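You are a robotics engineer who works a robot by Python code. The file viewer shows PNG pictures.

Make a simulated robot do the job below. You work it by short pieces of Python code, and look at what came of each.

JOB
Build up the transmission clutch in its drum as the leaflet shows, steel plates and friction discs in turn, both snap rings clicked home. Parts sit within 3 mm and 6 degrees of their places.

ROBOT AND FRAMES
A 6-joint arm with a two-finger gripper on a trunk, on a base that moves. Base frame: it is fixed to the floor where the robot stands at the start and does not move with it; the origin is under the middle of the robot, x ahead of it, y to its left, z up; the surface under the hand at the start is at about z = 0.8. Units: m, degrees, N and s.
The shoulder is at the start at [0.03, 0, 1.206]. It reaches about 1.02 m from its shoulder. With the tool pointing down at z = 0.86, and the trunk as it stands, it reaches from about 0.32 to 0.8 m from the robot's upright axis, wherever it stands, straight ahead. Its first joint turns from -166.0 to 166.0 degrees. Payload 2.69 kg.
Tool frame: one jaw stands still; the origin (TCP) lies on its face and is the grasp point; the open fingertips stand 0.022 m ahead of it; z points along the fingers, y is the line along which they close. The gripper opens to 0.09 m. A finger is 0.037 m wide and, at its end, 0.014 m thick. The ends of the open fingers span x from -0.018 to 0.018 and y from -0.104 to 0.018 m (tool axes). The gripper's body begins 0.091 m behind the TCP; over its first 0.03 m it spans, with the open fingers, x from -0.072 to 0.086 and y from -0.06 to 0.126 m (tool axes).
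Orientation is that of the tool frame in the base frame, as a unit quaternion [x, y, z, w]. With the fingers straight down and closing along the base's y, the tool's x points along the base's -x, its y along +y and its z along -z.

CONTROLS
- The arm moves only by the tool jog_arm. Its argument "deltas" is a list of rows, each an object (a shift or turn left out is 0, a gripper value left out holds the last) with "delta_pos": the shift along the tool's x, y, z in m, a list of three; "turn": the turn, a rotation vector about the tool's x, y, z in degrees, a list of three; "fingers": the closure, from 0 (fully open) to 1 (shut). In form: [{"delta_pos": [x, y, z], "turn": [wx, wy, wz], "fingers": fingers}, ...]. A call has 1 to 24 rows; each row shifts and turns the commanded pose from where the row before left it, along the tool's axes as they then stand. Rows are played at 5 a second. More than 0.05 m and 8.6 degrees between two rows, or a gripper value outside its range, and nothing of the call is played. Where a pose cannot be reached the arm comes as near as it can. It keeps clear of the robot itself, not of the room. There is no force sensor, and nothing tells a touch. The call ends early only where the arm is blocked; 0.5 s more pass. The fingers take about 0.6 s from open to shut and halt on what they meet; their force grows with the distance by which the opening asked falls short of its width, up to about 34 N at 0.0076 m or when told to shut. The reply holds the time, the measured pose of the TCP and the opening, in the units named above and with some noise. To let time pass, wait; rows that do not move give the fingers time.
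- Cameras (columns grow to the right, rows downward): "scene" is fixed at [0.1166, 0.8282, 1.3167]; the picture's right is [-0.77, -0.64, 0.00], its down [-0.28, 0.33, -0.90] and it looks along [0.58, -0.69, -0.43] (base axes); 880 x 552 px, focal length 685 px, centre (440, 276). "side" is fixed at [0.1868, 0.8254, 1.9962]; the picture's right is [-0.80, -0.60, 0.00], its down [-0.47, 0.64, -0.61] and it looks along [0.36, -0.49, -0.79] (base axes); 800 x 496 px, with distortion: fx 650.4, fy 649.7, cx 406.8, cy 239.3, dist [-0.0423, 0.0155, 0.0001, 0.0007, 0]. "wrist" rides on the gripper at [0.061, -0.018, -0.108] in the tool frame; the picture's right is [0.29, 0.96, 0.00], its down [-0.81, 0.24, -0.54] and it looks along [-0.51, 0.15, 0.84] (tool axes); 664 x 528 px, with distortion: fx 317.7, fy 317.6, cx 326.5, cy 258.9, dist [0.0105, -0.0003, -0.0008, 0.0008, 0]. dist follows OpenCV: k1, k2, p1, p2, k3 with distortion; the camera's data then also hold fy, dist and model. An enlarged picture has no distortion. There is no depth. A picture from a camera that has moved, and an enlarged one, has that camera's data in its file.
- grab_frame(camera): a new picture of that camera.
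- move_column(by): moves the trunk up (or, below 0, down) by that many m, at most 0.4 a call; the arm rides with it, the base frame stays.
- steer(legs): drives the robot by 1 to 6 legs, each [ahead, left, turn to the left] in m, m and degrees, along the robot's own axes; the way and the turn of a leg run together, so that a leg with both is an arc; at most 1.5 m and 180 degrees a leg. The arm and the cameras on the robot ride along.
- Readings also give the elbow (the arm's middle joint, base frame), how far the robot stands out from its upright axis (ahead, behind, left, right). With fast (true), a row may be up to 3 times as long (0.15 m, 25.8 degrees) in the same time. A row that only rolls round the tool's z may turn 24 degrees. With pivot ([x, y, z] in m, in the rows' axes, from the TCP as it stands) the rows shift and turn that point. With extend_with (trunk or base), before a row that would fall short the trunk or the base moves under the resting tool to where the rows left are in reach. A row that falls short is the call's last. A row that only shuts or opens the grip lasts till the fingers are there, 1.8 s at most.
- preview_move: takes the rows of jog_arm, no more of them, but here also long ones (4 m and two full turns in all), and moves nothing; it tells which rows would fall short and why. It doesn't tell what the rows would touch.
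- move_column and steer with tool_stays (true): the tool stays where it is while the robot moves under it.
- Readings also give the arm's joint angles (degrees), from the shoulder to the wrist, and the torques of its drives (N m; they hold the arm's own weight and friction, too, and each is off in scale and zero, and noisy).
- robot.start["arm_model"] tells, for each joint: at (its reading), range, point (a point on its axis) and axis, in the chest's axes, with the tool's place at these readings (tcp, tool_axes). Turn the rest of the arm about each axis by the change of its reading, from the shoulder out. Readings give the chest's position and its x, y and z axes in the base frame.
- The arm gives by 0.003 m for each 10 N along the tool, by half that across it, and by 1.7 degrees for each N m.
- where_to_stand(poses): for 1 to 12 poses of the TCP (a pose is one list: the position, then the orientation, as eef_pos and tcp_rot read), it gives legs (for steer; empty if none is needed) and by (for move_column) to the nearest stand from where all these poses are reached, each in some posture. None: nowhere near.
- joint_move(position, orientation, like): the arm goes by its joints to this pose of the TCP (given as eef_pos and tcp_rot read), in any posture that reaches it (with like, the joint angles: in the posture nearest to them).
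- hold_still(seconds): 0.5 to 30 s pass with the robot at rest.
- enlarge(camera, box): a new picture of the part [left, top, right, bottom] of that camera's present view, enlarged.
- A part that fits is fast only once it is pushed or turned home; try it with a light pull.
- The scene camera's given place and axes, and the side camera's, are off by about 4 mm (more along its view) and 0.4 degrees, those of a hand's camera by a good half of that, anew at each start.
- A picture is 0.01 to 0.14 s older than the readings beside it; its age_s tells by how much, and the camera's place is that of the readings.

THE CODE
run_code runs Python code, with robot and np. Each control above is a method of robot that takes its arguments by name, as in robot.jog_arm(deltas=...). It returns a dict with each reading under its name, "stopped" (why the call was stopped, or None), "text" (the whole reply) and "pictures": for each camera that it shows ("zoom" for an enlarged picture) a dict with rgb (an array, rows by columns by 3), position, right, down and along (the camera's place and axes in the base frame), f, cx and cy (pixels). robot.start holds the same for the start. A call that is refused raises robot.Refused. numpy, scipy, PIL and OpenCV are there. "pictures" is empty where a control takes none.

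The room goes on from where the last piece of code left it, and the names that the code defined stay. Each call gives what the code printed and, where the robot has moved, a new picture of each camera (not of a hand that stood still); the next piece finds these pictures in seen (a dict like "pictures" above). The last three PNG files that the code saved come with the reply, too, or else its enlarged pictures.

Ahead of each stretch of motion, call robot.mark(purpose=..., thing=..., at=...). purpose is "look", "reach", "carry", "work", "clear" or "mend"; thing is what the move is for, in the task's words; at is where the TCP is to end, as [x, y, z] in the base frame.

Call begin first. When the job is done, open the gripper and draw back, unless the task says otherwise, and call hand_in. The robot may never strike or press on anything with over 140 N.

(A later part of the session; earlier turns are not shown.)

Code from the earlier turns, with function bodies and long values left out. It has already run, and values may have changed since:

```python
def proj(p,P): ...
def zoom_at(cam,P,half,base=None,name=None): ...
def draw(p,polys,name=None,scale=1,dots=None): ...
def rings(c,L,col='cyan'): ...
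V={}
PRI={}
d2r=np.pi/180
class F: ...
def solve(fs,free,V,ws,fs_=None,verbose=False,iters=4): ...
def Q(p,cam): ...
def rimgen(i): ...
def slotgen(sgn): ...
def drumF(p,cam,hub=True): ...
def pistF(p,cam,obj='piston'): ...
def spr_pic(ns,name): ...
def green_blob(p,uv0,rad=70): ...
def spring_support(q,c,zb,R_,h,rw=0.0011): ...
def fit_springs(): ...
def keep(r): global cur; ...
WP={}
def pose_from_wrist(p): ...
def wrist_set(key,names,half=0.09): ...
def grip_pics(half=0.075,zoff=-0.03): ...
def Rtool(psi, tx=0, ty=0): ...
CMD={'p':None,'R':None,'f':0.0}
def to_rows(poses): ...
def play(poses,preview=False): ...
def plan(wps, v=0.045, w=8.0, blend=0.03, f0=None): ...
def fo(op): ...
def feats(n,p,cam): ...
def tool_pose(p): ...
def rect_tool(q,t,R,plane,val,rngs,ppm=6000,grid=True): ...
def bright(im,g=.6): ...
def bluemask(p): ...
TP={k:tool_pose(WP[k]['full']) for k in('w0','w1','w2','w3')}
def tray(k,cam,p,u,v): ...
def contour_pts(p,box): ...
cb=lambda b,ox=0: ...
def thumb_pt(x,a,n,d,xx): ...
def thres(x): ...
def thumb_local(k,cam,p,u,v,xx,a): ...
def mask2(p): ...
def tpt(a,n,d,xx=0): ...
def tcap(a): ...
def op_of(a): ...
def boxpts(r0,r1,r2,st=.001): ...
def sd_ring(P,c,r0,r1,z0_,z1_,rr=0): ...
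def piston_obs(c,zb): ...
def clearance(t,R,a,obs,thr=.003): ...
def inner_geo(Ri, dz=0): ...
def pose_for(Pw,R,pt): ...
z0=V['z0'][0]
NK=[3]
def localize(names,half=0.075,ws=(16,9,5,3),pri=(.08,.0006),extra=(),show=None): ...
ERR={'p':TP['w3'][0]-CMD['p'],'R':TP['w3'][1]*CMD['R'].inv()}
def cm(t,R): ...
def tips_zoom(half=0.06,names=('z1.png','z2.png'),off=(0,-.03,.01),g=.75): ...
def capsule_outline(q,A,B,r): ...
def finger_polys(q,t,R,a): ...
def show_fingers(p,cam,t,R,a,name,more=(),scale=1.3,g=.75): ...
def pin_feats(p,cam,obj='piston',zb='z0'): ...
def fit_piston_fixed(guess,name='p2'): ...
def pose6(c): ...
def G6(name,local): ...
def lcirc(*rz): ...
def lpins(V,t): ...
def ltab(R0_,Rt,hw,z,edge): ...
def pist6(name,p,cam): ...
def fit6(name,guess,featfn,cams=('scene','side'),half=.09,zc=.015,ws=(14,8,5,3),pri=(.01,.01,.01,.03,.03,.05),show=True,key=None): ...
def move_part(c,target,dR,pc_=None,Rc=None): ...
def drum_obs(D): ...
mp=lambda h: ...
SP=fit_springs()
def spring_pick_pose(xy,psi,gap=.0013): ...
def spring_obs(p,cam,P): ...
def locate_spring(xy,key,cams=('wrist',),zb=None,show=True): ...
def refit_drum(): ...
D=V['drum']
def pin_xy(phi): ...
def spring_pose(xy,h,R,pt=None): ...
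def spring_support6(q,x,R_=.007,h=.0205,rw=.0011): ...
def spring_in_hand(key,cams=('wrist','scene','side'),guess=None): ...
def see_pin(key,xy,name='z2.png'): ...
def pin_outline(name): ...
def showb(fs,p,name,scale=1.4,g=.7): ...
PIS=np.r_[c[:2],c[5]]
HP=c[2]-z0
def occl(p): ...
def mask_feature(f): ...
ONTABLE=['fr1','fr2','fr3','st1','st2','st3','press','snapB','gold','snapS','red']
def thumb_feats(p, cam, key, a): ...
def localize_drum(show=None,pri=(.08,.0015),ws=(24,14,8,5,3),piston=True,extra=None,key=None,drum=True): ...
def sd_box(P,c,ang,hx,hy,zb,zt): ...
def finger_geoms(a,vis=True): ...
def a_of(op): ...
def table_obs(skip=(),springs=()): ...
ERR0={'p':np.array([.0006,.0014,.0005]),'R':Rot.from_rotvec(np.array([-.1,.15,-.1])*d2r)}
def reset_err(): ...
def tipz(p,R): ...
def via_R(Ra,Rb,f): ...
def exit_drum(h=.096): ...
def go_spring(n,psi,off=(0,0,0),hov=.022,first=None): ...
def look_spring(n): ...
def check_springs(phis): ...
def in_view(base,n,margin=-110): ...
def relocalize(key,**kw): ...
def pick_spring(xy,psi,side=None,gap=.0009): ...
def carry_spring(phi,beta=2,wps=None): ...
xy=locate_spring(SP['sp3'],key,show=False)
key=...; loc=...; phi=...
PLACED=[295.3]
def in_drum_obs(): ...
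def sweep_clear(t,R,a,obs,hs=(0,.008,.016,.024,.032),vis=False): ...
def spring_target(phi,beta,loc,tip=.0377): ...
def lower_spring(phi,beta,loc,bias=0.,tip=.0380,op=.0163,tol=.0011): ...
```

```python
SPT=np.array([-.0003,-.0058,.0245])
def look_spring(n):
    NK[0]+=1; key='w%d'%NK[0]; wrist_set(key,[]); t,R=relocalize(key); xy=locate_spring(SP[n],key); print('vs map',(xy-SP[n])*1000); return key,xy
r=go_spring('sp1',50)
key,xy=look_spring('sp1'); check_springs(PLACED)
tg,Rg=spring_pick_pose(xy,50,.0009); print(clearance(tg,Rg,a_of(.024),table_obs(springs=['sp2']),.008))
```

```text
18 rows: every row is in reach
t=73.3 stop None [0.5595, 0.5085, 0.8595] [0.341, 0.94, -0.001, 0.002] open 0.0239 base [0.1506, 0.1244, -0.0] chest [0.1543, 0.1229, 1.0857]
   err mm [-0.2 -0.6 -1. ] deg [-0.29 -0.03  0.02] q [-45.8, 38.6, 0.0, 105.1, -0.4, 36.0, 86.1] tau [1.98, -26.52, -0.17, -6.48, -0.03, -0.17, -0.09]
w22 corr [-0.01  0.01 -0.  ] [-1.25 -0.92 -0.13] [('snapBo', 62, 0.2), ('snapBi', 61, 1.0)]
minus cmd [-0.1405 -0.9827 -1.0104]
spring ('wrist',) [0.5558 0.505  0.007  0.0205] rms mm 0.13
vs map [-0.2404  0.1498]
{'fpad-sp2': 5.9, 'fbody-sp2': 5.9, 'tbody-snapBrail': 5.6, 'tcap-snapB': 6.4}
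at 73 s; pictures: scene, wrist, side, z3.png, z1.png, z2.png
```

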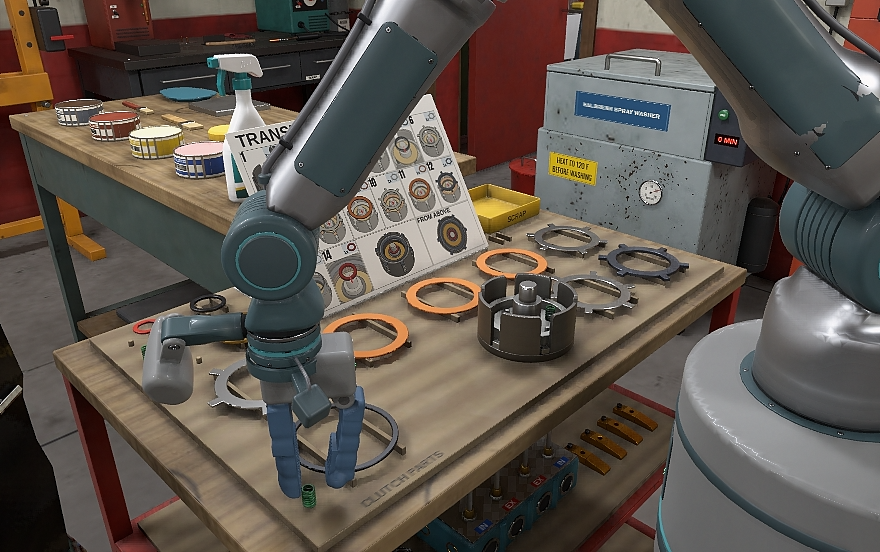

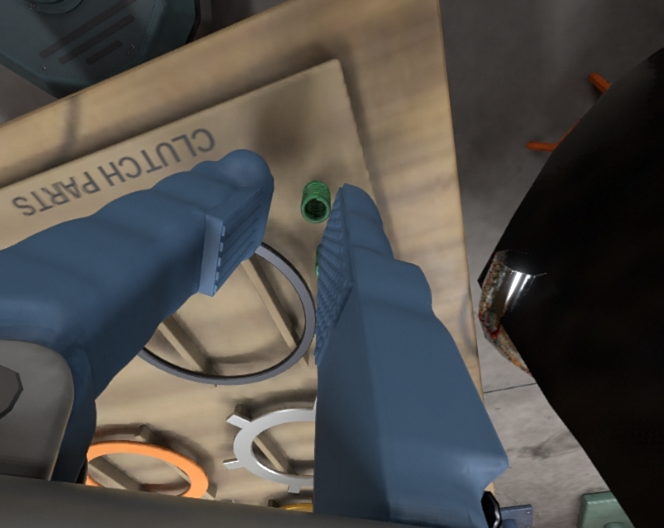

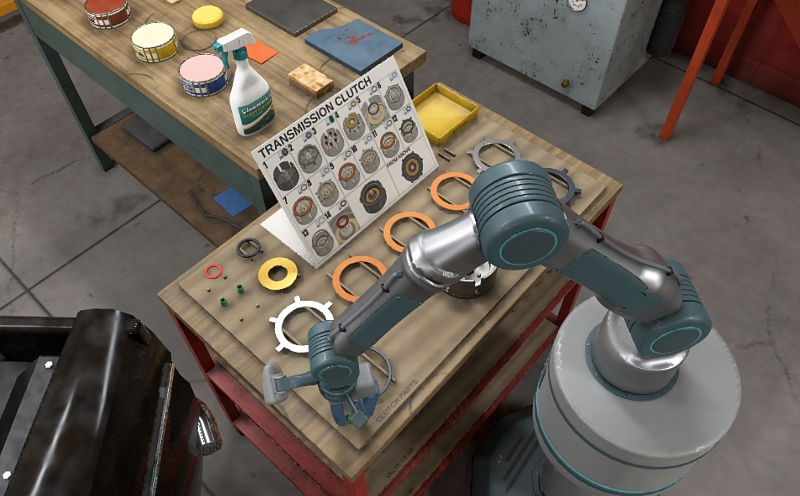

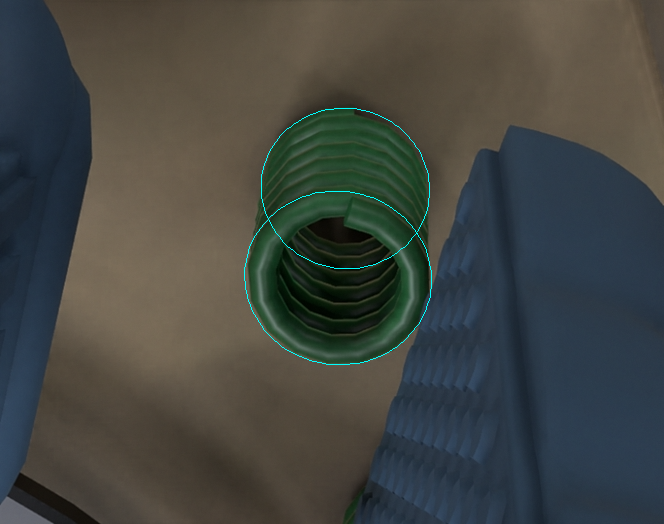

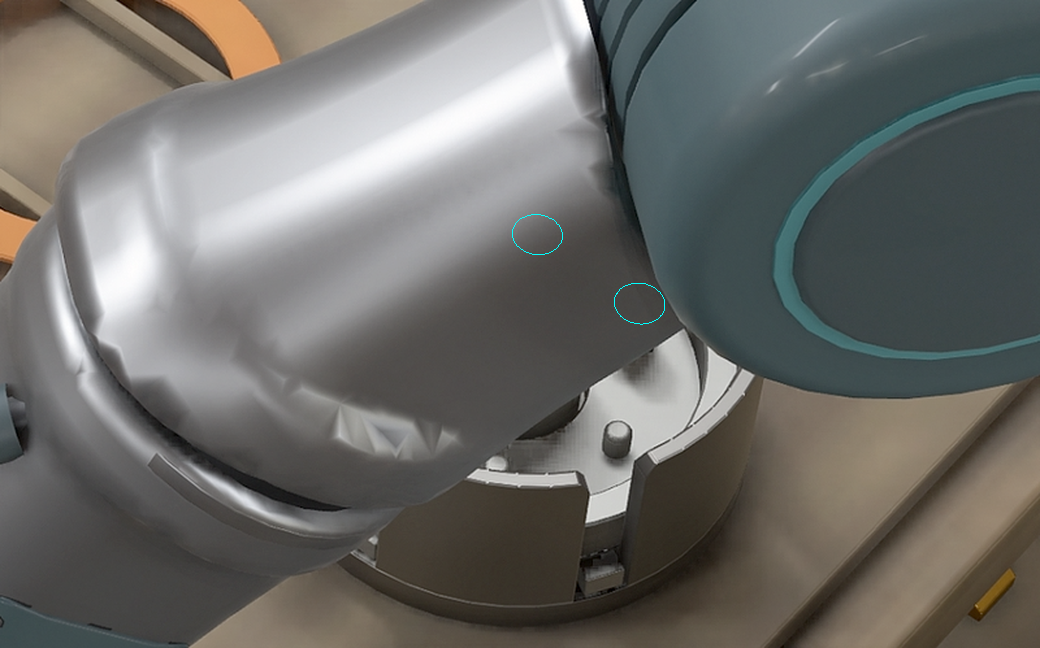

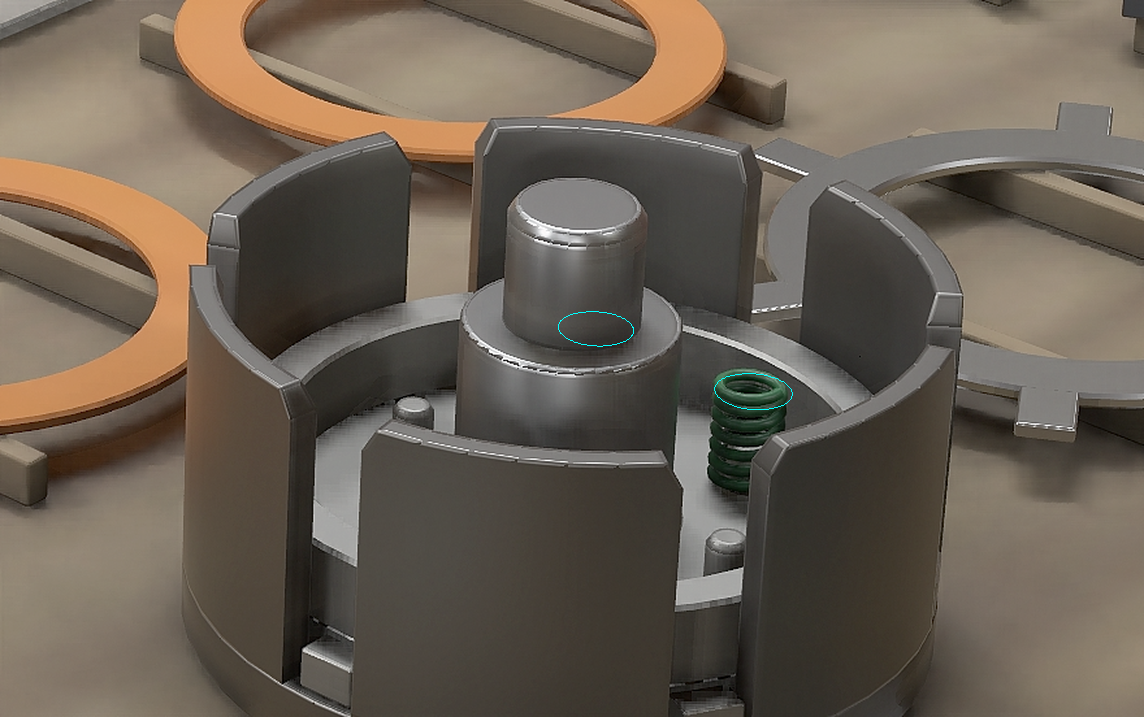

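```python
def err_for(R): ERR['p']=R.apply([-.0006,-.001,0])*[1,1,0]+np.array([-.0002,.0005,.0004]); ERR['R']=ERR0['R']
def carry_spring(phi,beta=3,wps=None):
    Rg=Rtool(phi+beta-90); err_for(Rg); pxy=pin_xy(phi); rad=np.array([np.cos(phi*d2r),np.sin(phi*d2r),0])
    ph,Rh=cm(spring_pose(pxy,.068,Rg)+.0003*rad,Rg); p1=CMD['p'].copy(); Ra=CMD['R']; dirv=(ph-p1)*[1,1,0]; dirv/=np.linalg.norm(dirv)
    robot.mark(purpose='carry',thing='spring',at=[float(v) for v in spring_pose(pxy,.0335,Rg)])
    w=wps if wps is not None else [(p1+[0,0,.008],Ra,None,.01),(p1+[0,0,.034],Ra,None,.03),(p1+.07*dirv+[0,0,.085],via_R(Ra,Rh,.25),None)]
    w=w+[(ph-.035*dirv+[0,0,.032],Rh,None),(ph+[0,0,.02],Rh,None,.025),(ph,Rh,None,.014)]
    pl=plan(w); out=play(pl,True)
    if 'every row' in out: return play(pl)
def go_spring(n,psi,off=(0,0,0),hov=.022,first=None):
    tg,Rg=spring_pick_pose(SP[n],psi); err_for(Rg); ERR['p'][2]=-.0004; ph,Rh=cm(tg+[0,0,hov]+Rg.apply(off),Rg)
    robot.mark(purpose='reach',thing='spring',at=[float(v) for v in tg])
    w=exit_drum() if first is None else list(first); a=w[-1][0] if w else CMD['p']; Ra=CMD['R']; dirv=(ph-a)*[1,1,0]; dirv/=np.linalg.norm(dirv)
    w+=[(a+.06*dirv+[0,0,.006],via_R(Ra,Rh,.2),fo(.024)),(ph-.02*dirv+[0,0,.035],Rh,None),(ph+[0,0,.012],Rh,None,.025),(ph,Rh,None,.012)]
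    pl=plan(w); out=play(pl,True)
    if 'every row' in out: return play(pl)
def over_pin(phi):
    key,t,R=localize_drum(show='z2.png'); x,loc=spring_in_hand(key); print('spring-pin mm',(x[:2]-pin_xy(phi))*1000)
    for b in(0,2,4,6):
        tg,Rg=spring_target(phi,b,loc); print(b,sweep_clear(tg,Rg,a_of(.0128),in_drum_obs()),'| open',sweep_clear(tg,Rg,a_of(.0162),in_drum_obs()))
    return loc
if pick_spring(xy,50):
    phi=175.3; r=carry_spring(phi); loc=over_pin(phi)
```

```text
corr mm [  0.2   2.2 -20.5]
t=74.8 stop None [0.5583, 0.5116, 0.8387] [0.341, 0.94, 0.0, -0.002] open 0.0127 base [0.1506, 0.1243, -0.0] chest [0.1543, 0.123, 1.0856]
   err mm [-1.7  0.3 -1.3] deg [-0.24  0.29  0.09] q [-45.7, 40.9, 0.0, 104.8, 0.5, 34.2, 85.4] tau [1.87, -26.96, -0.08, -6.23, -0.11, -0.1, -0.05]
15 rows: every row is in reach
t=78.8 stop None [0.5331, 0.0997, 0.9077] [0.013, 1.0, 0.0, 0.0] open 0.0127 base [0.1506, 0.1243, -0.0] chest [0.1547, 0.1223, 1.0861]
   err mm [-0.4  0.7  1.1] deg [-0.1   0.15  0.11] q [3.8, 16.0, 0.0, 137.7, 0.0, 26.2, -2.0] tau [1.53, -15.38, -0.19, -5.13, -0.11, -0.12, -0.06]
w23 corr [-0.04 -0.03  0.05] [ 0.11 -0.23  0.8 ] [('fr2o', 96, 0.5), ('fr2i', 88, 0.5), ('st2o', 47, 0.1), ('st2i', 59, 0.2), ('st2t0', 9, 0.2), ('st2t1', 8, 0.5), ('st2t2', 11, 0.3), ('rimo', 43, 0.2), ('rimi', 39, 0.3), ('hub', 39, 2.0), ('pwi', 47, 0.2), ('pin', 25, 0.5)]
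   tool [0.5356 0.0992 0.9075] minus cmd mm [2.1 0.2 0.9] deg [-0.07  0.29 -0.09]
skip scene
none side
spring bottom [0.5364 0.0924 0.883 ] h 68.5 in tool [-1.1 -6.8 24.4] tilt [-3.7 -0.3] in tool [ 3.7 -0.4  0. ] ['wrist']
spring-pin mm [ 2.146  -0.3345]
0 {'fpad-hub': 1.6, 'fpad-pwall': 0.6, 'fbody-wall': 2.1, 'fbody-hub': 2.2, 'ttip-hub': 2.2, 'tbody-wall': 0.7} | open {'fpad-hub': 1.6, 'fpad-pwall': 0.6, 'fbody-wall': 2.1, 'fbody-hub': 2.2, 'tbody-wall': -1.3}
2 {'fpad-hub': 2.1, 'fpad-pwall': 0.6, 'fbody-wall': 1.4, 'fbody-hub': 2.8, 'ttip-hub': 1.7, 'tbody-wall': 0.5} | open {'fpad-hub': 2.1, 'fpad-pwall': 0.6, 'fbody-wall': 1.4, 'fbody-hub': 2.8, 'tbody-wall': -0.8}
4 {'fpad-hub': 2.6, 'fpad-pwall': 0.6, 'fbody-wall': 0.9, 'ttip-hub': 1.2, 'tbody-wall': 1.2} | open {'fpad-hub': 2.6, 'fpad-pwall': 0.6, 'fbody-wall': 0.9, 'ttip-hub': 2.5, 'tbody-wall': -0.1}
6 {'fpad-pwall': 0.6, 'fbody-wall': 0.4, 'ttip-hub': 0.7, 'tbody-wall': 2.0} | open {'fpad-pwall': 0.6, 'fbody-wall': 0.4, 'ttip-hub': 1.9, 'tbody-wall': 0.4}
at 79 s; pictures: scene, wrist, side, z2.png, z1.png
```

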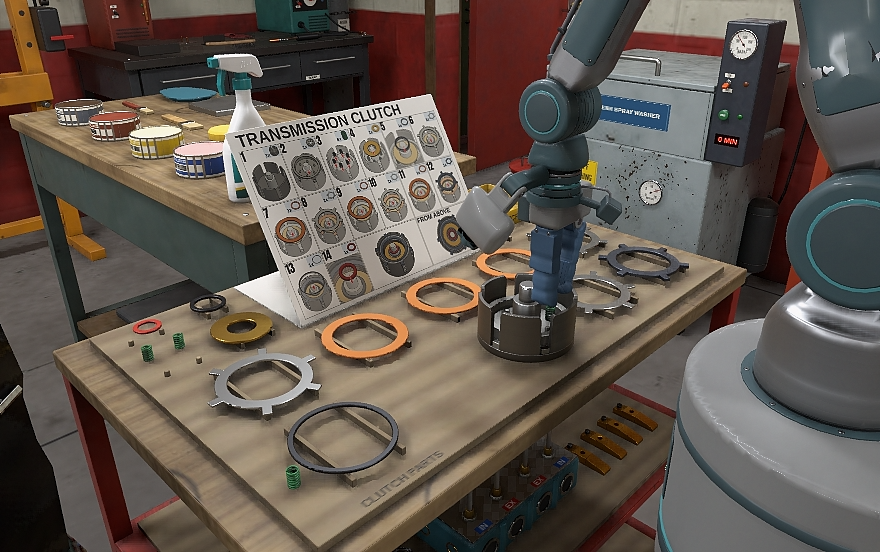

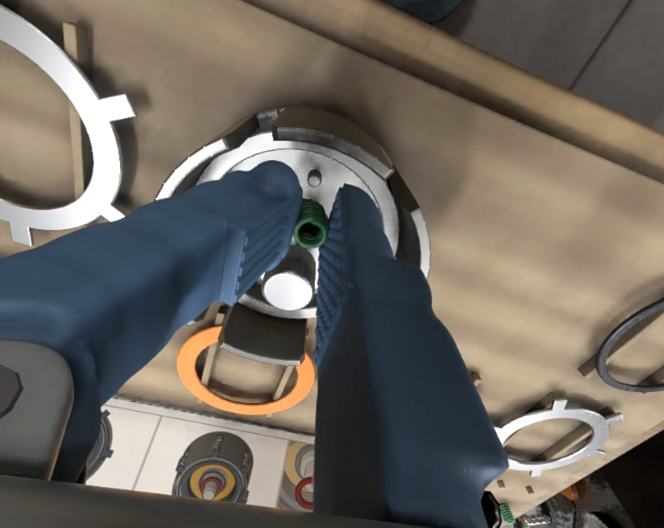

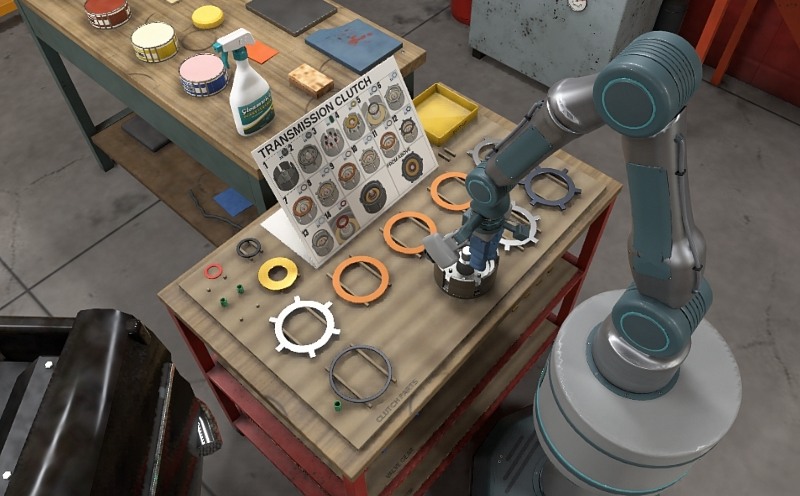

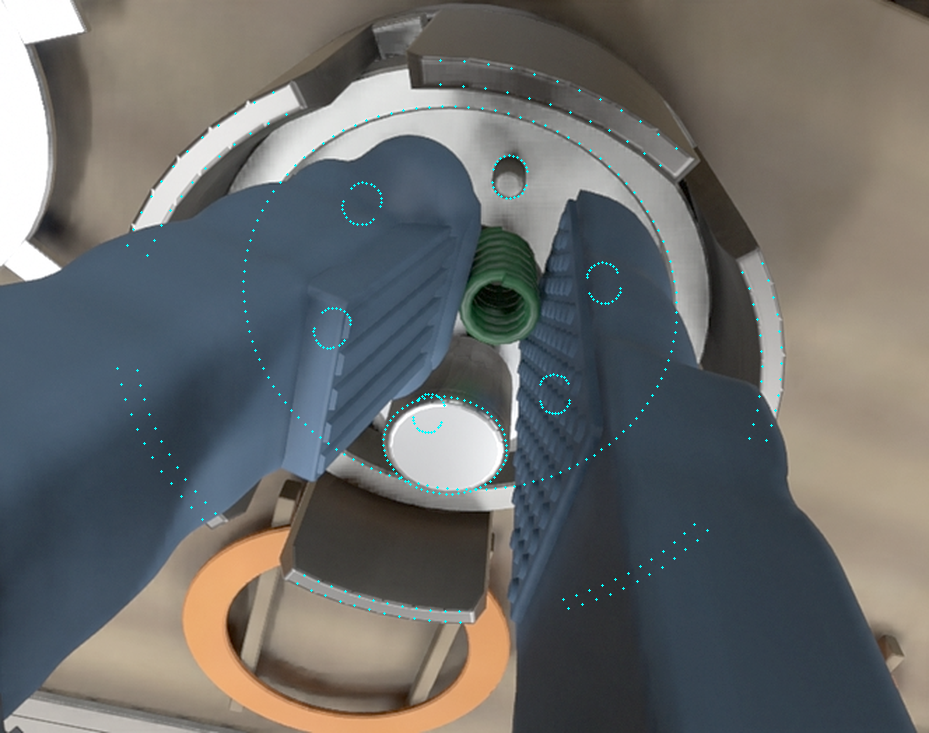

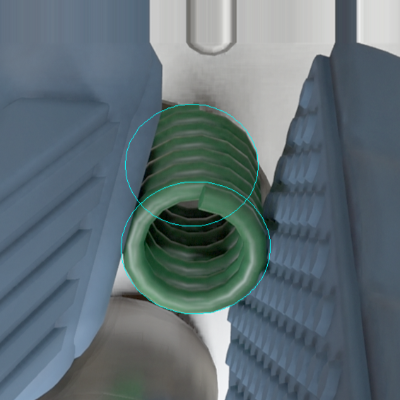

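```python
print(lower_spring(phi,4,loc,bias=-.0004,tip=.0383))
```

```text
t=80.3 stop None [0.5314, 0.0985, 0.8719] [0.005, 1.0, 0.001, 0.004] open 0.0127 base [0.1506, 0.1243, -0.0] chest [0.1548, 0.1223, 1.0861]
   err mm [-0.2 -0.8 -0.3] deg [ 0.04 -0.17  0.04] q [3.8, 21.0, 0.0, 139.2, 0.0, 19.3, -3.0] tau [2.18, -16.87, -0.11, -4.02, -0.07, -0.14, -0.13]
w24 corr [-0.02 -0.   -0.01] [-1.17  0.89 -0.28] [('fr2o', 91, 0.6), ('fr2i', 77, 0.2), ('st2o', 24, 0.1), ('st2i', 37, 0.1), ('rimo', 28, 0.3), ('rimi', 31, 0.8), ('hub', 42, 1.4), ('pwi', 13, 0.4)]
   tool [0.5333 0.0993 0.8723] minus cmd mm [ 1.7 -0.   0. ] deg [-0.16 -0.14 -0.01]
spring bottom [0.5346 0.0923 0.8484] h 33.9 in tool [-1.2 -6.9 23.9] tilt [-3.8 -2.1] in tool [ 3.8 -2.2 -0. ] ['wrist']
pin-spring mm [-0.1812  0.263 ] radial 0.2 refit [-0.2565  0.3545] h 33.4 tip 37.5
t=81.2 stop None [0.5315, 0.0984, 0.8717] [0.005, 1.0, 0.0, 0.003] open 0.0155 base [0.1506, 0.1243, -0.0] chest [0.1548, 0.1223, 1.0861]
   err mm [-0.1 -0.9 -0.5] deg [-0.07 -0.06  0.04] q [3.8, 21.1, 0.0, 139.1, 0.0, 19.3, -3.1] tau [1.88, -17.67, 0.12, -3.96, -0.12, -0.15, -0.11]
True
at 81 s; pictures: scene, wrist, side, z2.png, z1.png
```

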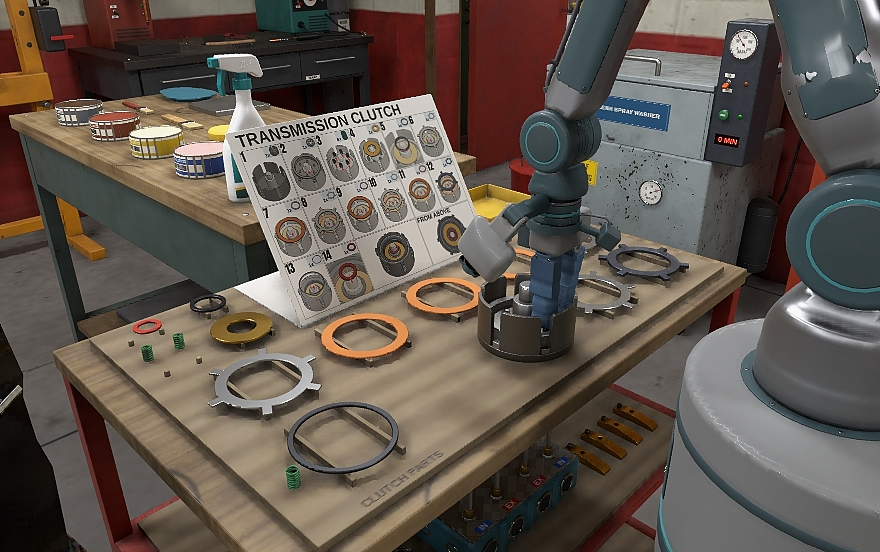

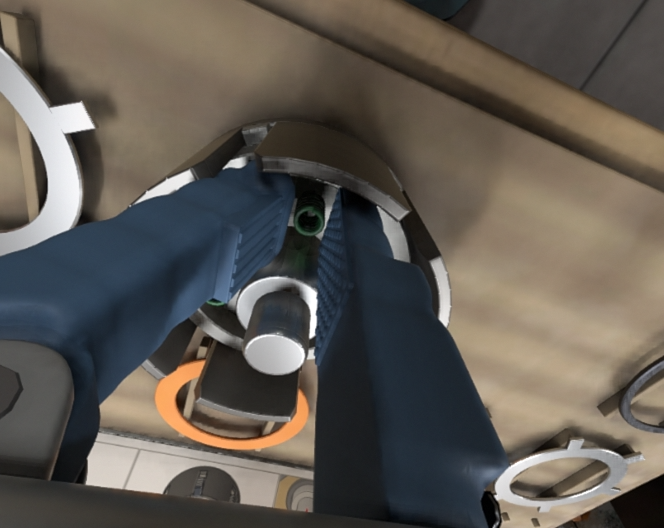

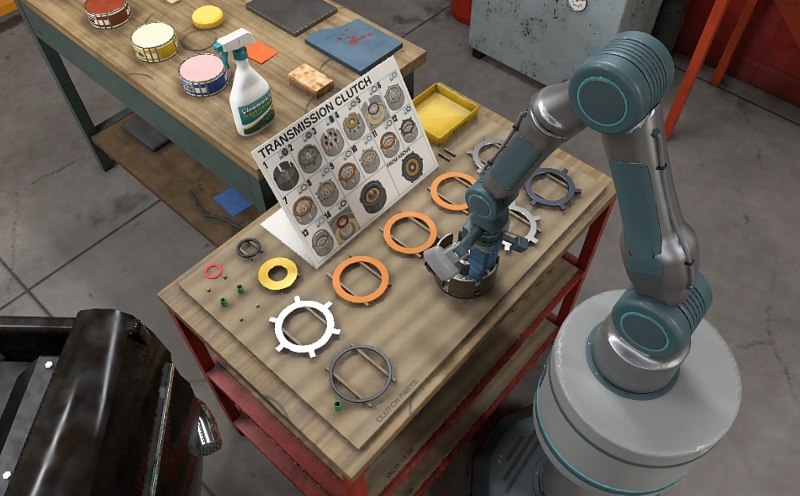

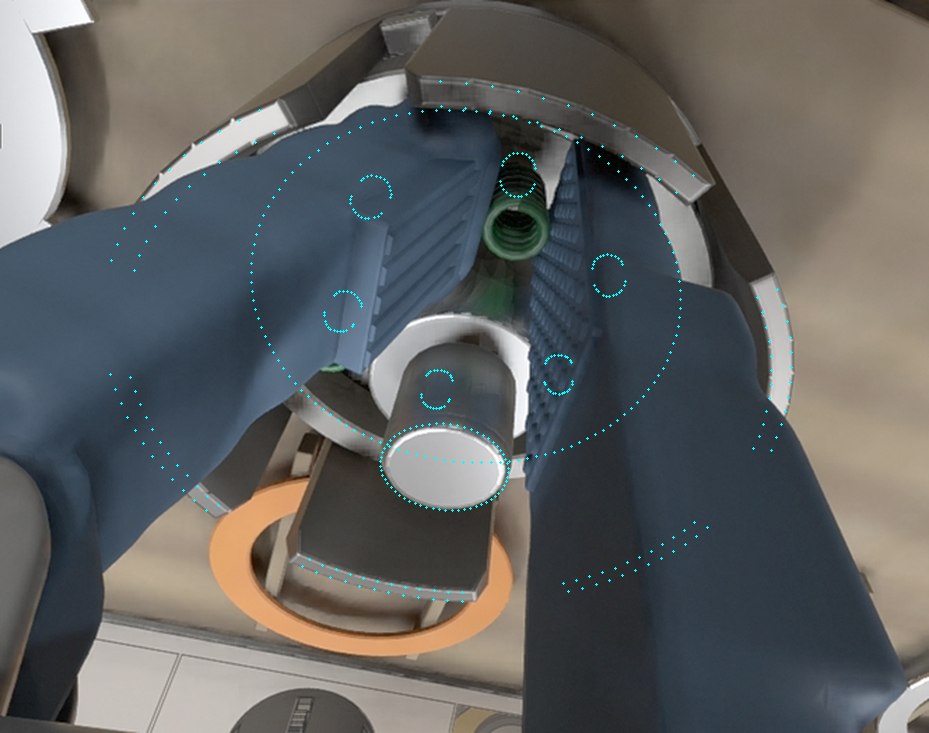

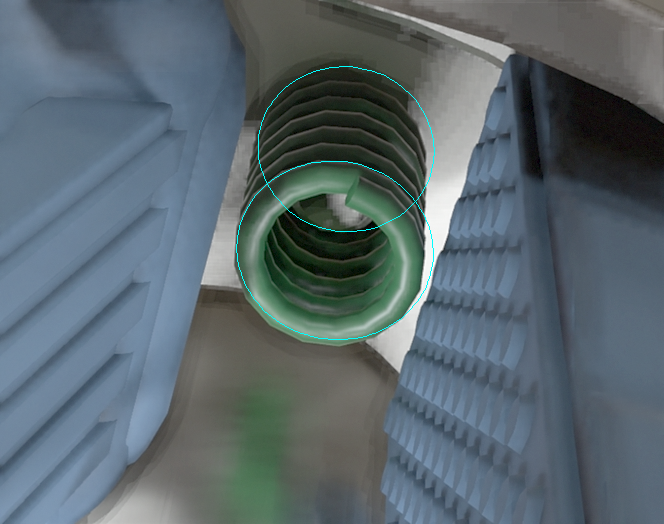

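```python
SPT=np.array([-.0016,-.0060,.0243])
r=go_spring('sp2',3,off=(.0025,0,0))
key,xy=look_spring('sp2'); check_springs(PLACED)
tg,Rg=spring_pick_pose(xy,3,.0009); print(clearance(tg,Rg,a_of(.024),table_obs(),.008))
```

```text
17 rows: every row is in reach
t=85.8 stop None [0.5965, 0.5007, 0.859] [0.688, 0.726, -0.001, 0.002] open 0.0238 base [0.1506, 0.1243, -0.0] chest [0.1545, 0.1236, 1.0853]
   err mm [-0.7 -1.3 -2.2] deg [-0.34  0.06 -0.02] q [-42.5, 40.6, 0.0, 100.9, -0.4, 38.3, 129.8] tau [2.35, -27.44, -0.32, -6.65, -0.17, -0.01, -0.16]
w25 corr [-0.01  0.01  0.02] [-1.03 -0.19  0.92] [('st1o', 30, 0.3), ('st1i', 53, 0.1), ('st1t0', 10, 0.2), ('st1t1', 9, 0.4), ('st1t2', 12, 2.0), ('snapBo', 48, 1.3), ('snapBi', 51, 0.5)]
minus cmd [-0.7424 -1.0095 -0.922 ]
spring ('wrist',) [0.5894 0.4976 0.0071 0.0205] rms mm 0.1
vs map [0.3632 0.277 ]
{'fpad-snapB': 1.6, 'fbody-snapB': 1.7, 'ttip-snapB': 5.7, 'tcap-snapB': 4.8}
at 86 s; pictures: scene, wrist, side, z3.png, z1.png, z2.png
```

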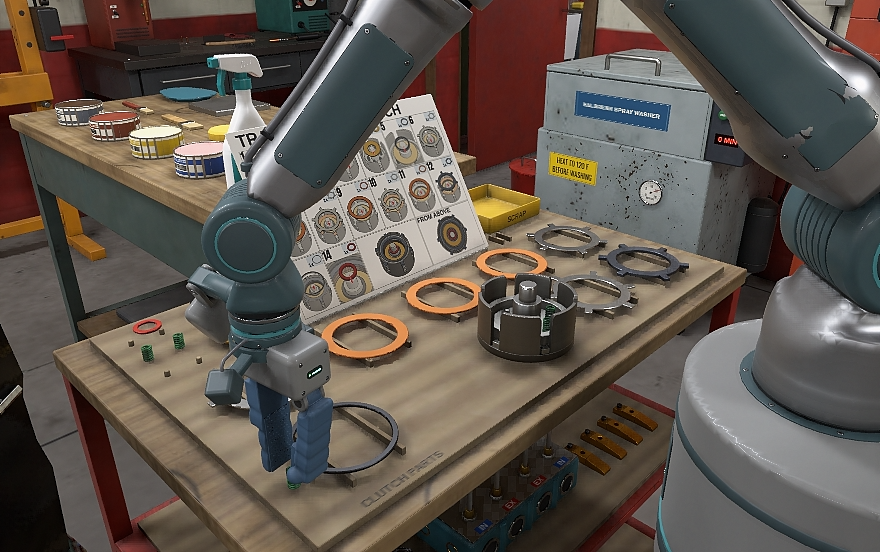

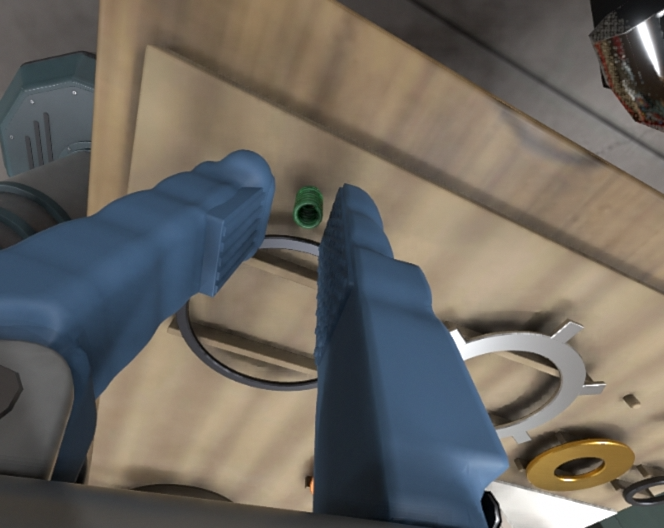

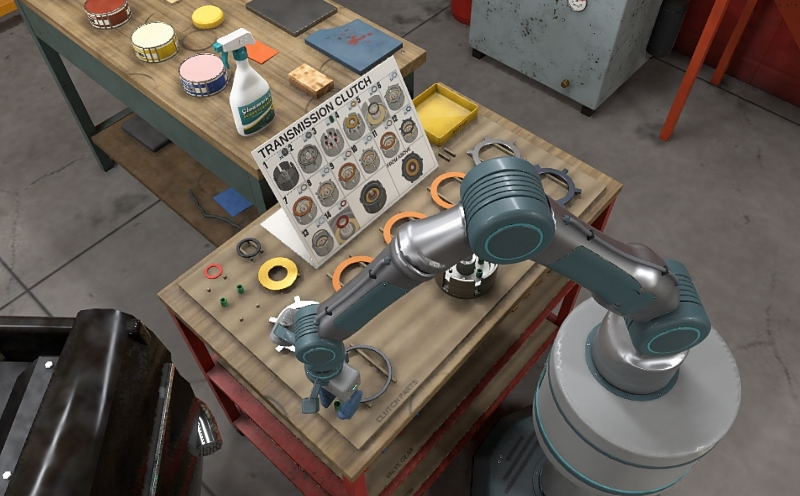

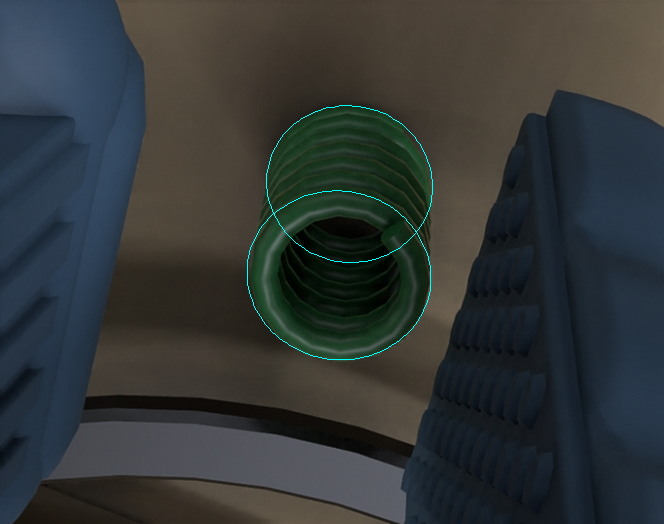

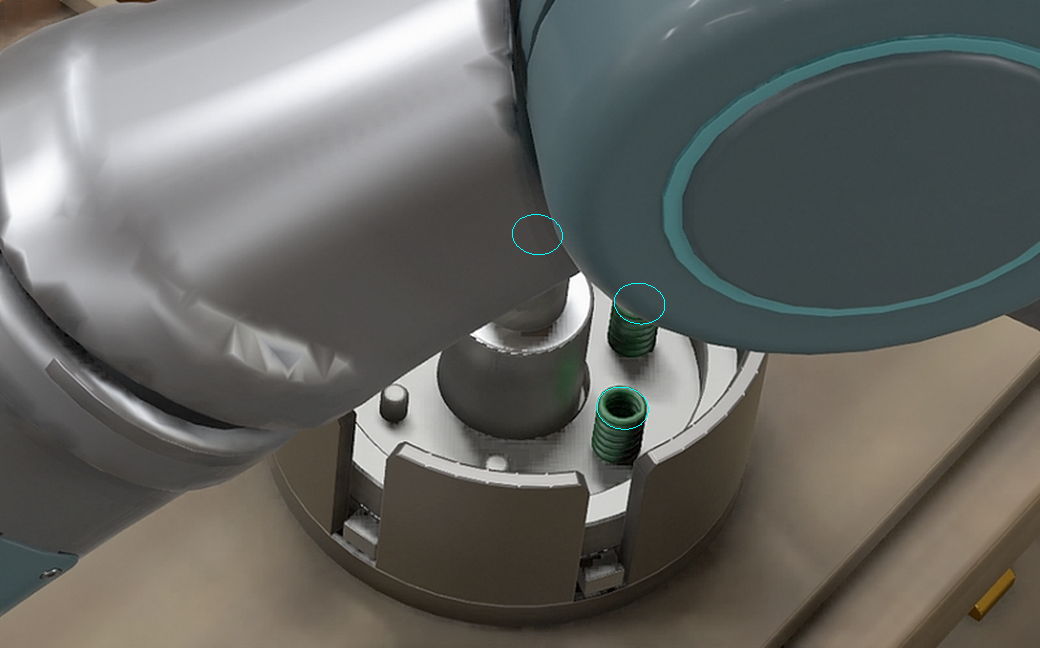

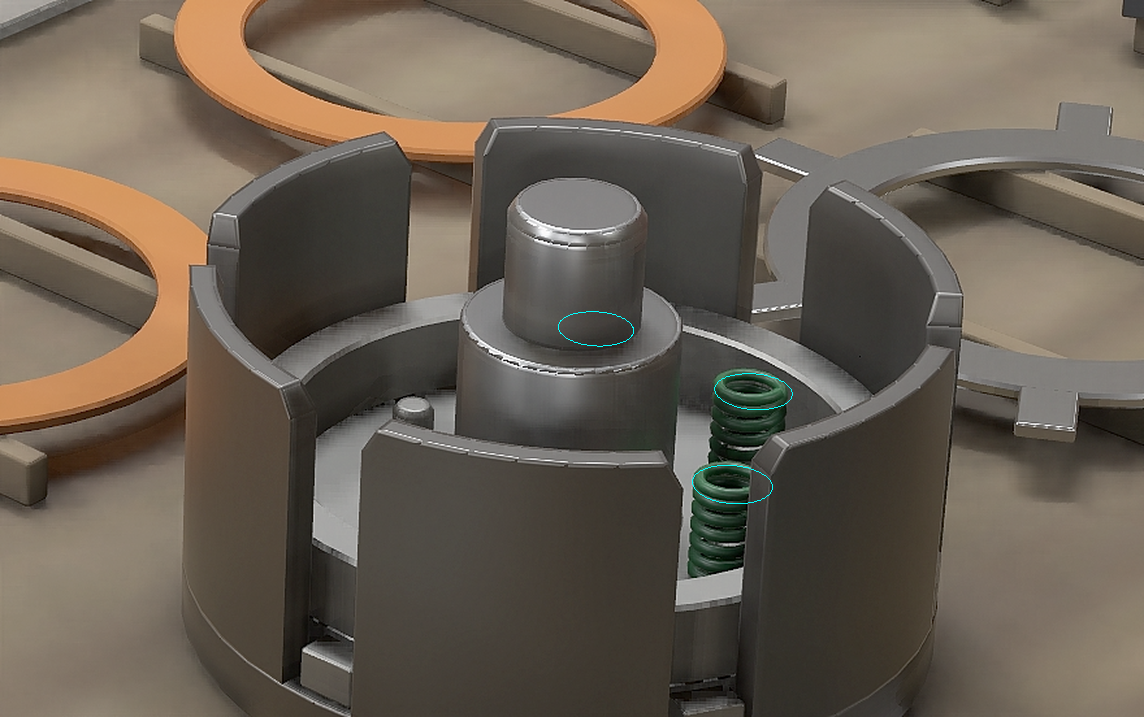

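```python
if pick_spring(xy,3,side=(.0012,0,0)):
    phi=115.3; p1=CMD['p'].copy(); Ra=CMD['R']; ex=Ra.apply([1,0,0])
    r=carry_spring(phi,wps=[(p1+[0,0,.008]+.001*ex,Ra,None,.01),(p1+[0,0,.034]+.001*ex,Ra,None,.03),(p1+[0,-.07,.085],Rtool(10),None)]); loc=over_pin(phi)
```

```text
corr mm [ -0.4  -0.2 -21.5]
t=87.4 stop None [0.596, 0.5015, 0.8388] [0.688, 0.725, -0.001, -0.002] open 0.013 base [0.1506, 0.1243, -0.0] chest [0.1545, 0.1237, 1.0854]
   err mm [-0.9  0.9 -0.9] deg [-0.11  0.22  0.04] q [-42.3, 42.7, 0.0, 100.7, 0.4, 36.5, 129.1] tau [1.79, -27.18, 0.06, -6.78, -0.18, -0.16, -0.05]
14 rows: every row is in reach
t=91.4 stop None [0.5596, 0.128, 0.9049] [0.512, 0.859, -0.003, 0.001] open 0.013 base [0.1506, 0.1243, -0.0] chest [0.1541, 0.1214, 1.0848]
   err mm [-0.3  0.6 -1.5] deg [-0.45  0.23  0.01] q [-1.0, 18.5, 0.0, 133.9, -0.6, 27.5, 63.2] tau [1.68, -17.67, -0.19, -5.43, 0.02, -0.09, -0.14]
w26 corr [-0.01 -0.01 -0.01] [ 0.57 -0.56 -1.33] [('fr1o', 68, 0.5), ('fr1i', 71, 0.5), ('st2o', 17, 0.2), ('st2i', 30, 0.2), ('st2t2', 8, 1.2), ('rimo', 41, 0.3), ('rimi', 39, 0.2), ('hub', 24, 2.1), ('pwi', 28, 0.3), ('pin', 24, 0.7)]
   tool [0.5599 0.1277 0.9056] minus cmd mm [-0.   0.3 -0.8] deg [-0.32  0.12  0.03]
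spring bottom [0.5547 0.1223 0.8816] h 67.1 in tool [-2.1 -7.1 24.1] tilt [-0.7  4.4] in tool [ 4.2  1.5 -0. ] ['wrist', 'scene', 'side']
spring-pin mm [-0.0596 -0.0071]
0 {'fpad-hub': 1.7, 'fpad-pwall': 0.6, 'fbody-wall': 2.1, 'fbody-hub': 2.3, 'ttip-hub': 2.1, 'tbody-wall': 0.9} | open {'fpad-hub': 1.7, 'fpad-pwall': 0.6, 'fbody-wall': 2.1, 'fbody-hub': 2.3, 'tbody-wall': -1.0}
2 {'fpad-hub': 2.2, 'fpad-pwall': 0.6, 'fbody-wall': 1.3, 'fbody-hub': 2.9, 'ttip-hub': 1.6, 'tbody-wall': 0.6} | open {'fpad-hub': 2.2, 'fpad-pwall': 0.6, 'fbody-wall': 1.3, 'fbody-hub': 2.9, 'tbody-wall': -0.7}
4 {'fpad-hub': 2.7, 'fpad-pwall': 0.6, 'fbody-wall': 0.8, 'ttip-hub': 1.1, 'tbody-wall': 1.3} | open {'fpad-hub': 2.7, 'fpad-pwall': 0.6, 'fbody-wall': 0.8, 'ttip-hub': 2.5, 'tbody-wall': 0.0}
6 {'fpad-pwall': 0.6, 'fbody-wall': 0.3, 'ttip-hub': 0.6, 'tbody-wall': 2.0} | open {'fpad-pwall': 0.6, 'fbody-wall': 0.3, 'ttip-hub': 1.8, 'tbody-wall': 0.5}
at 91 s; pictures: scene, wrist, side, z2.png, z1.png
```

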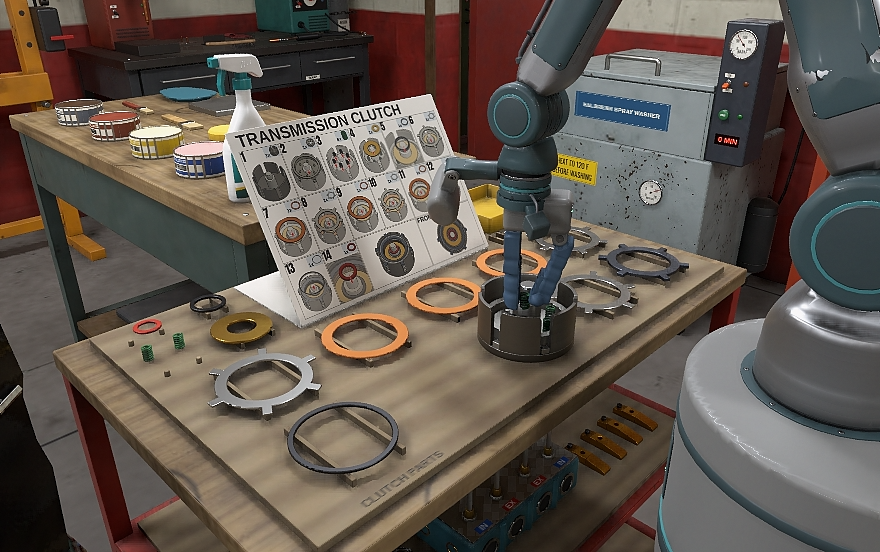

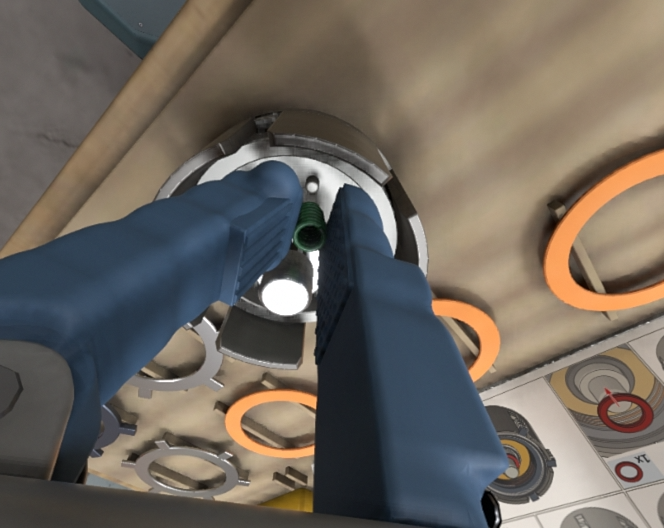

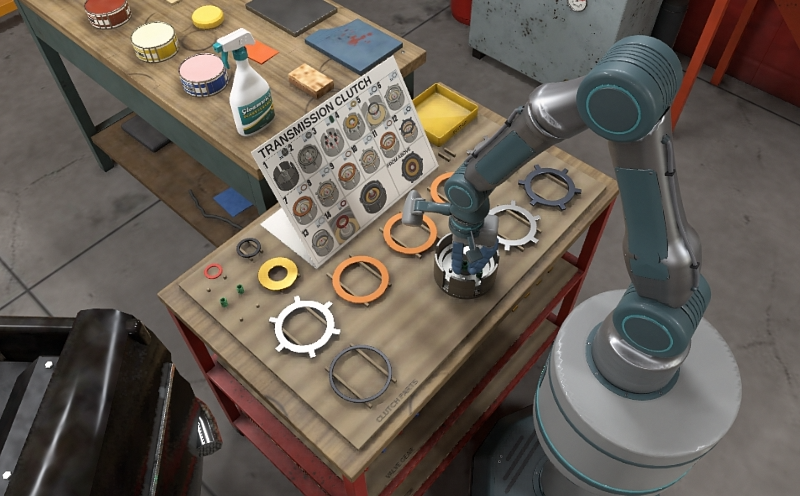

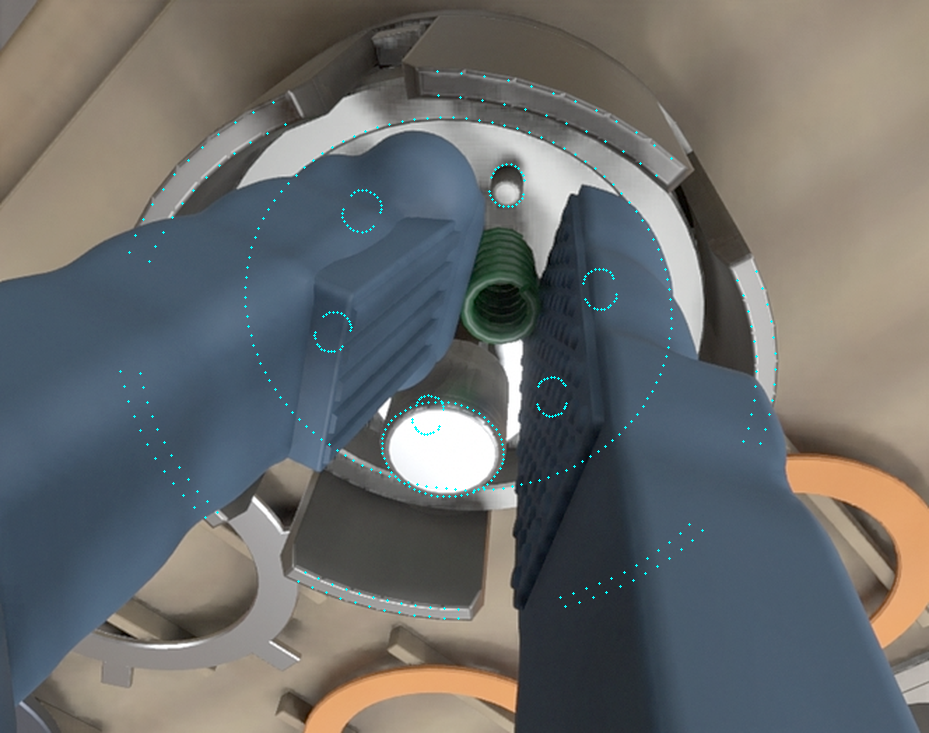

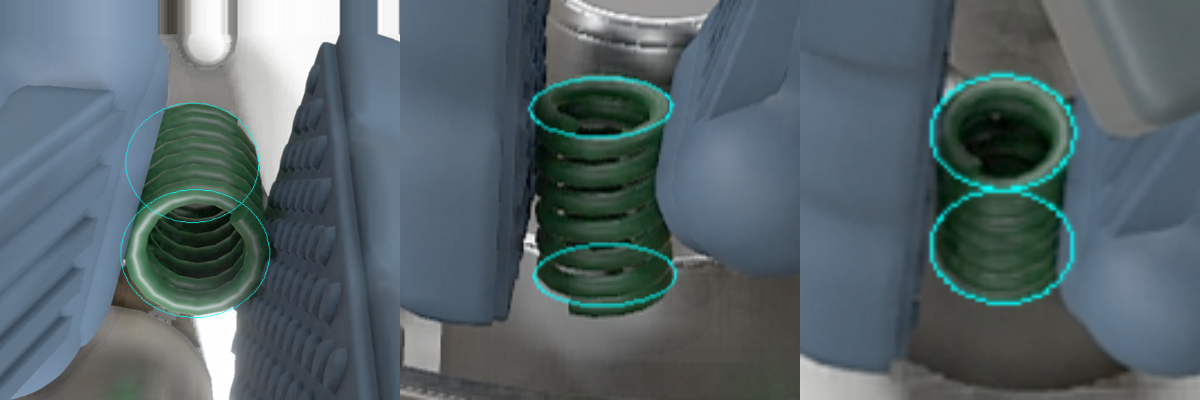

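```python
print(lower_spring(phi,3.5,loc,bias=0,tip=.0383))
```

```text
t=92.8 stop None [0.5585, 0.1272, 0.8734] [0.508, 0.861, 0.001, 0.0] open 0.013 base [0.1506, 0.1243, -0.0] chest [0.1542, 0.1214, 1.0849]
   err mm [-1.4 -0.1 -0.5] deg [-0.22  0.06  0.15] q [-0.7, 22.9, 0.0, 134.5, 0.2, 22.4, 61.7] tau [1.82, -17.6, -0.15, -4.96, -0.09, -0.11, -0.13]
w27 corr [-0.02  0.02  0.02] [-0.64 -1.32  0.54] [('fr1o', 53, 0.6), ('fr1i', 50, 0.5), ('st2o', 10, 2.9), ('st2i', 45, 0.7), ('st2t2', 8, 1.0), ('rimo', 32, 0.9), ('rimi', 30, 0.5), ('hub', 35, 1.4), ('pwi', 16, 2.3), ('pin', 9, 1.0)]
   tool [0.5592 0.1268 0.8747] minus cmd mm [-0.7 -0.5  0.8] deg [-0.12  0.1   0.12]
spring bottom [0.5553 0.1219 0.8605] h 46.0 in tool [-2.4 -5.8 14.2] tilt [-15.2 -10.8] in tool [ -2.1 -18.6  -0. ] ['wrist']
pin-spring mm [0.6707 0.748 ] radial 0.4 refit [-0.5883  0.4569] h 36.1 tip 39.9
spring shifted in hand
False
at 93 s; pictures: scene, wrist, side, z2.png, z1.png
```

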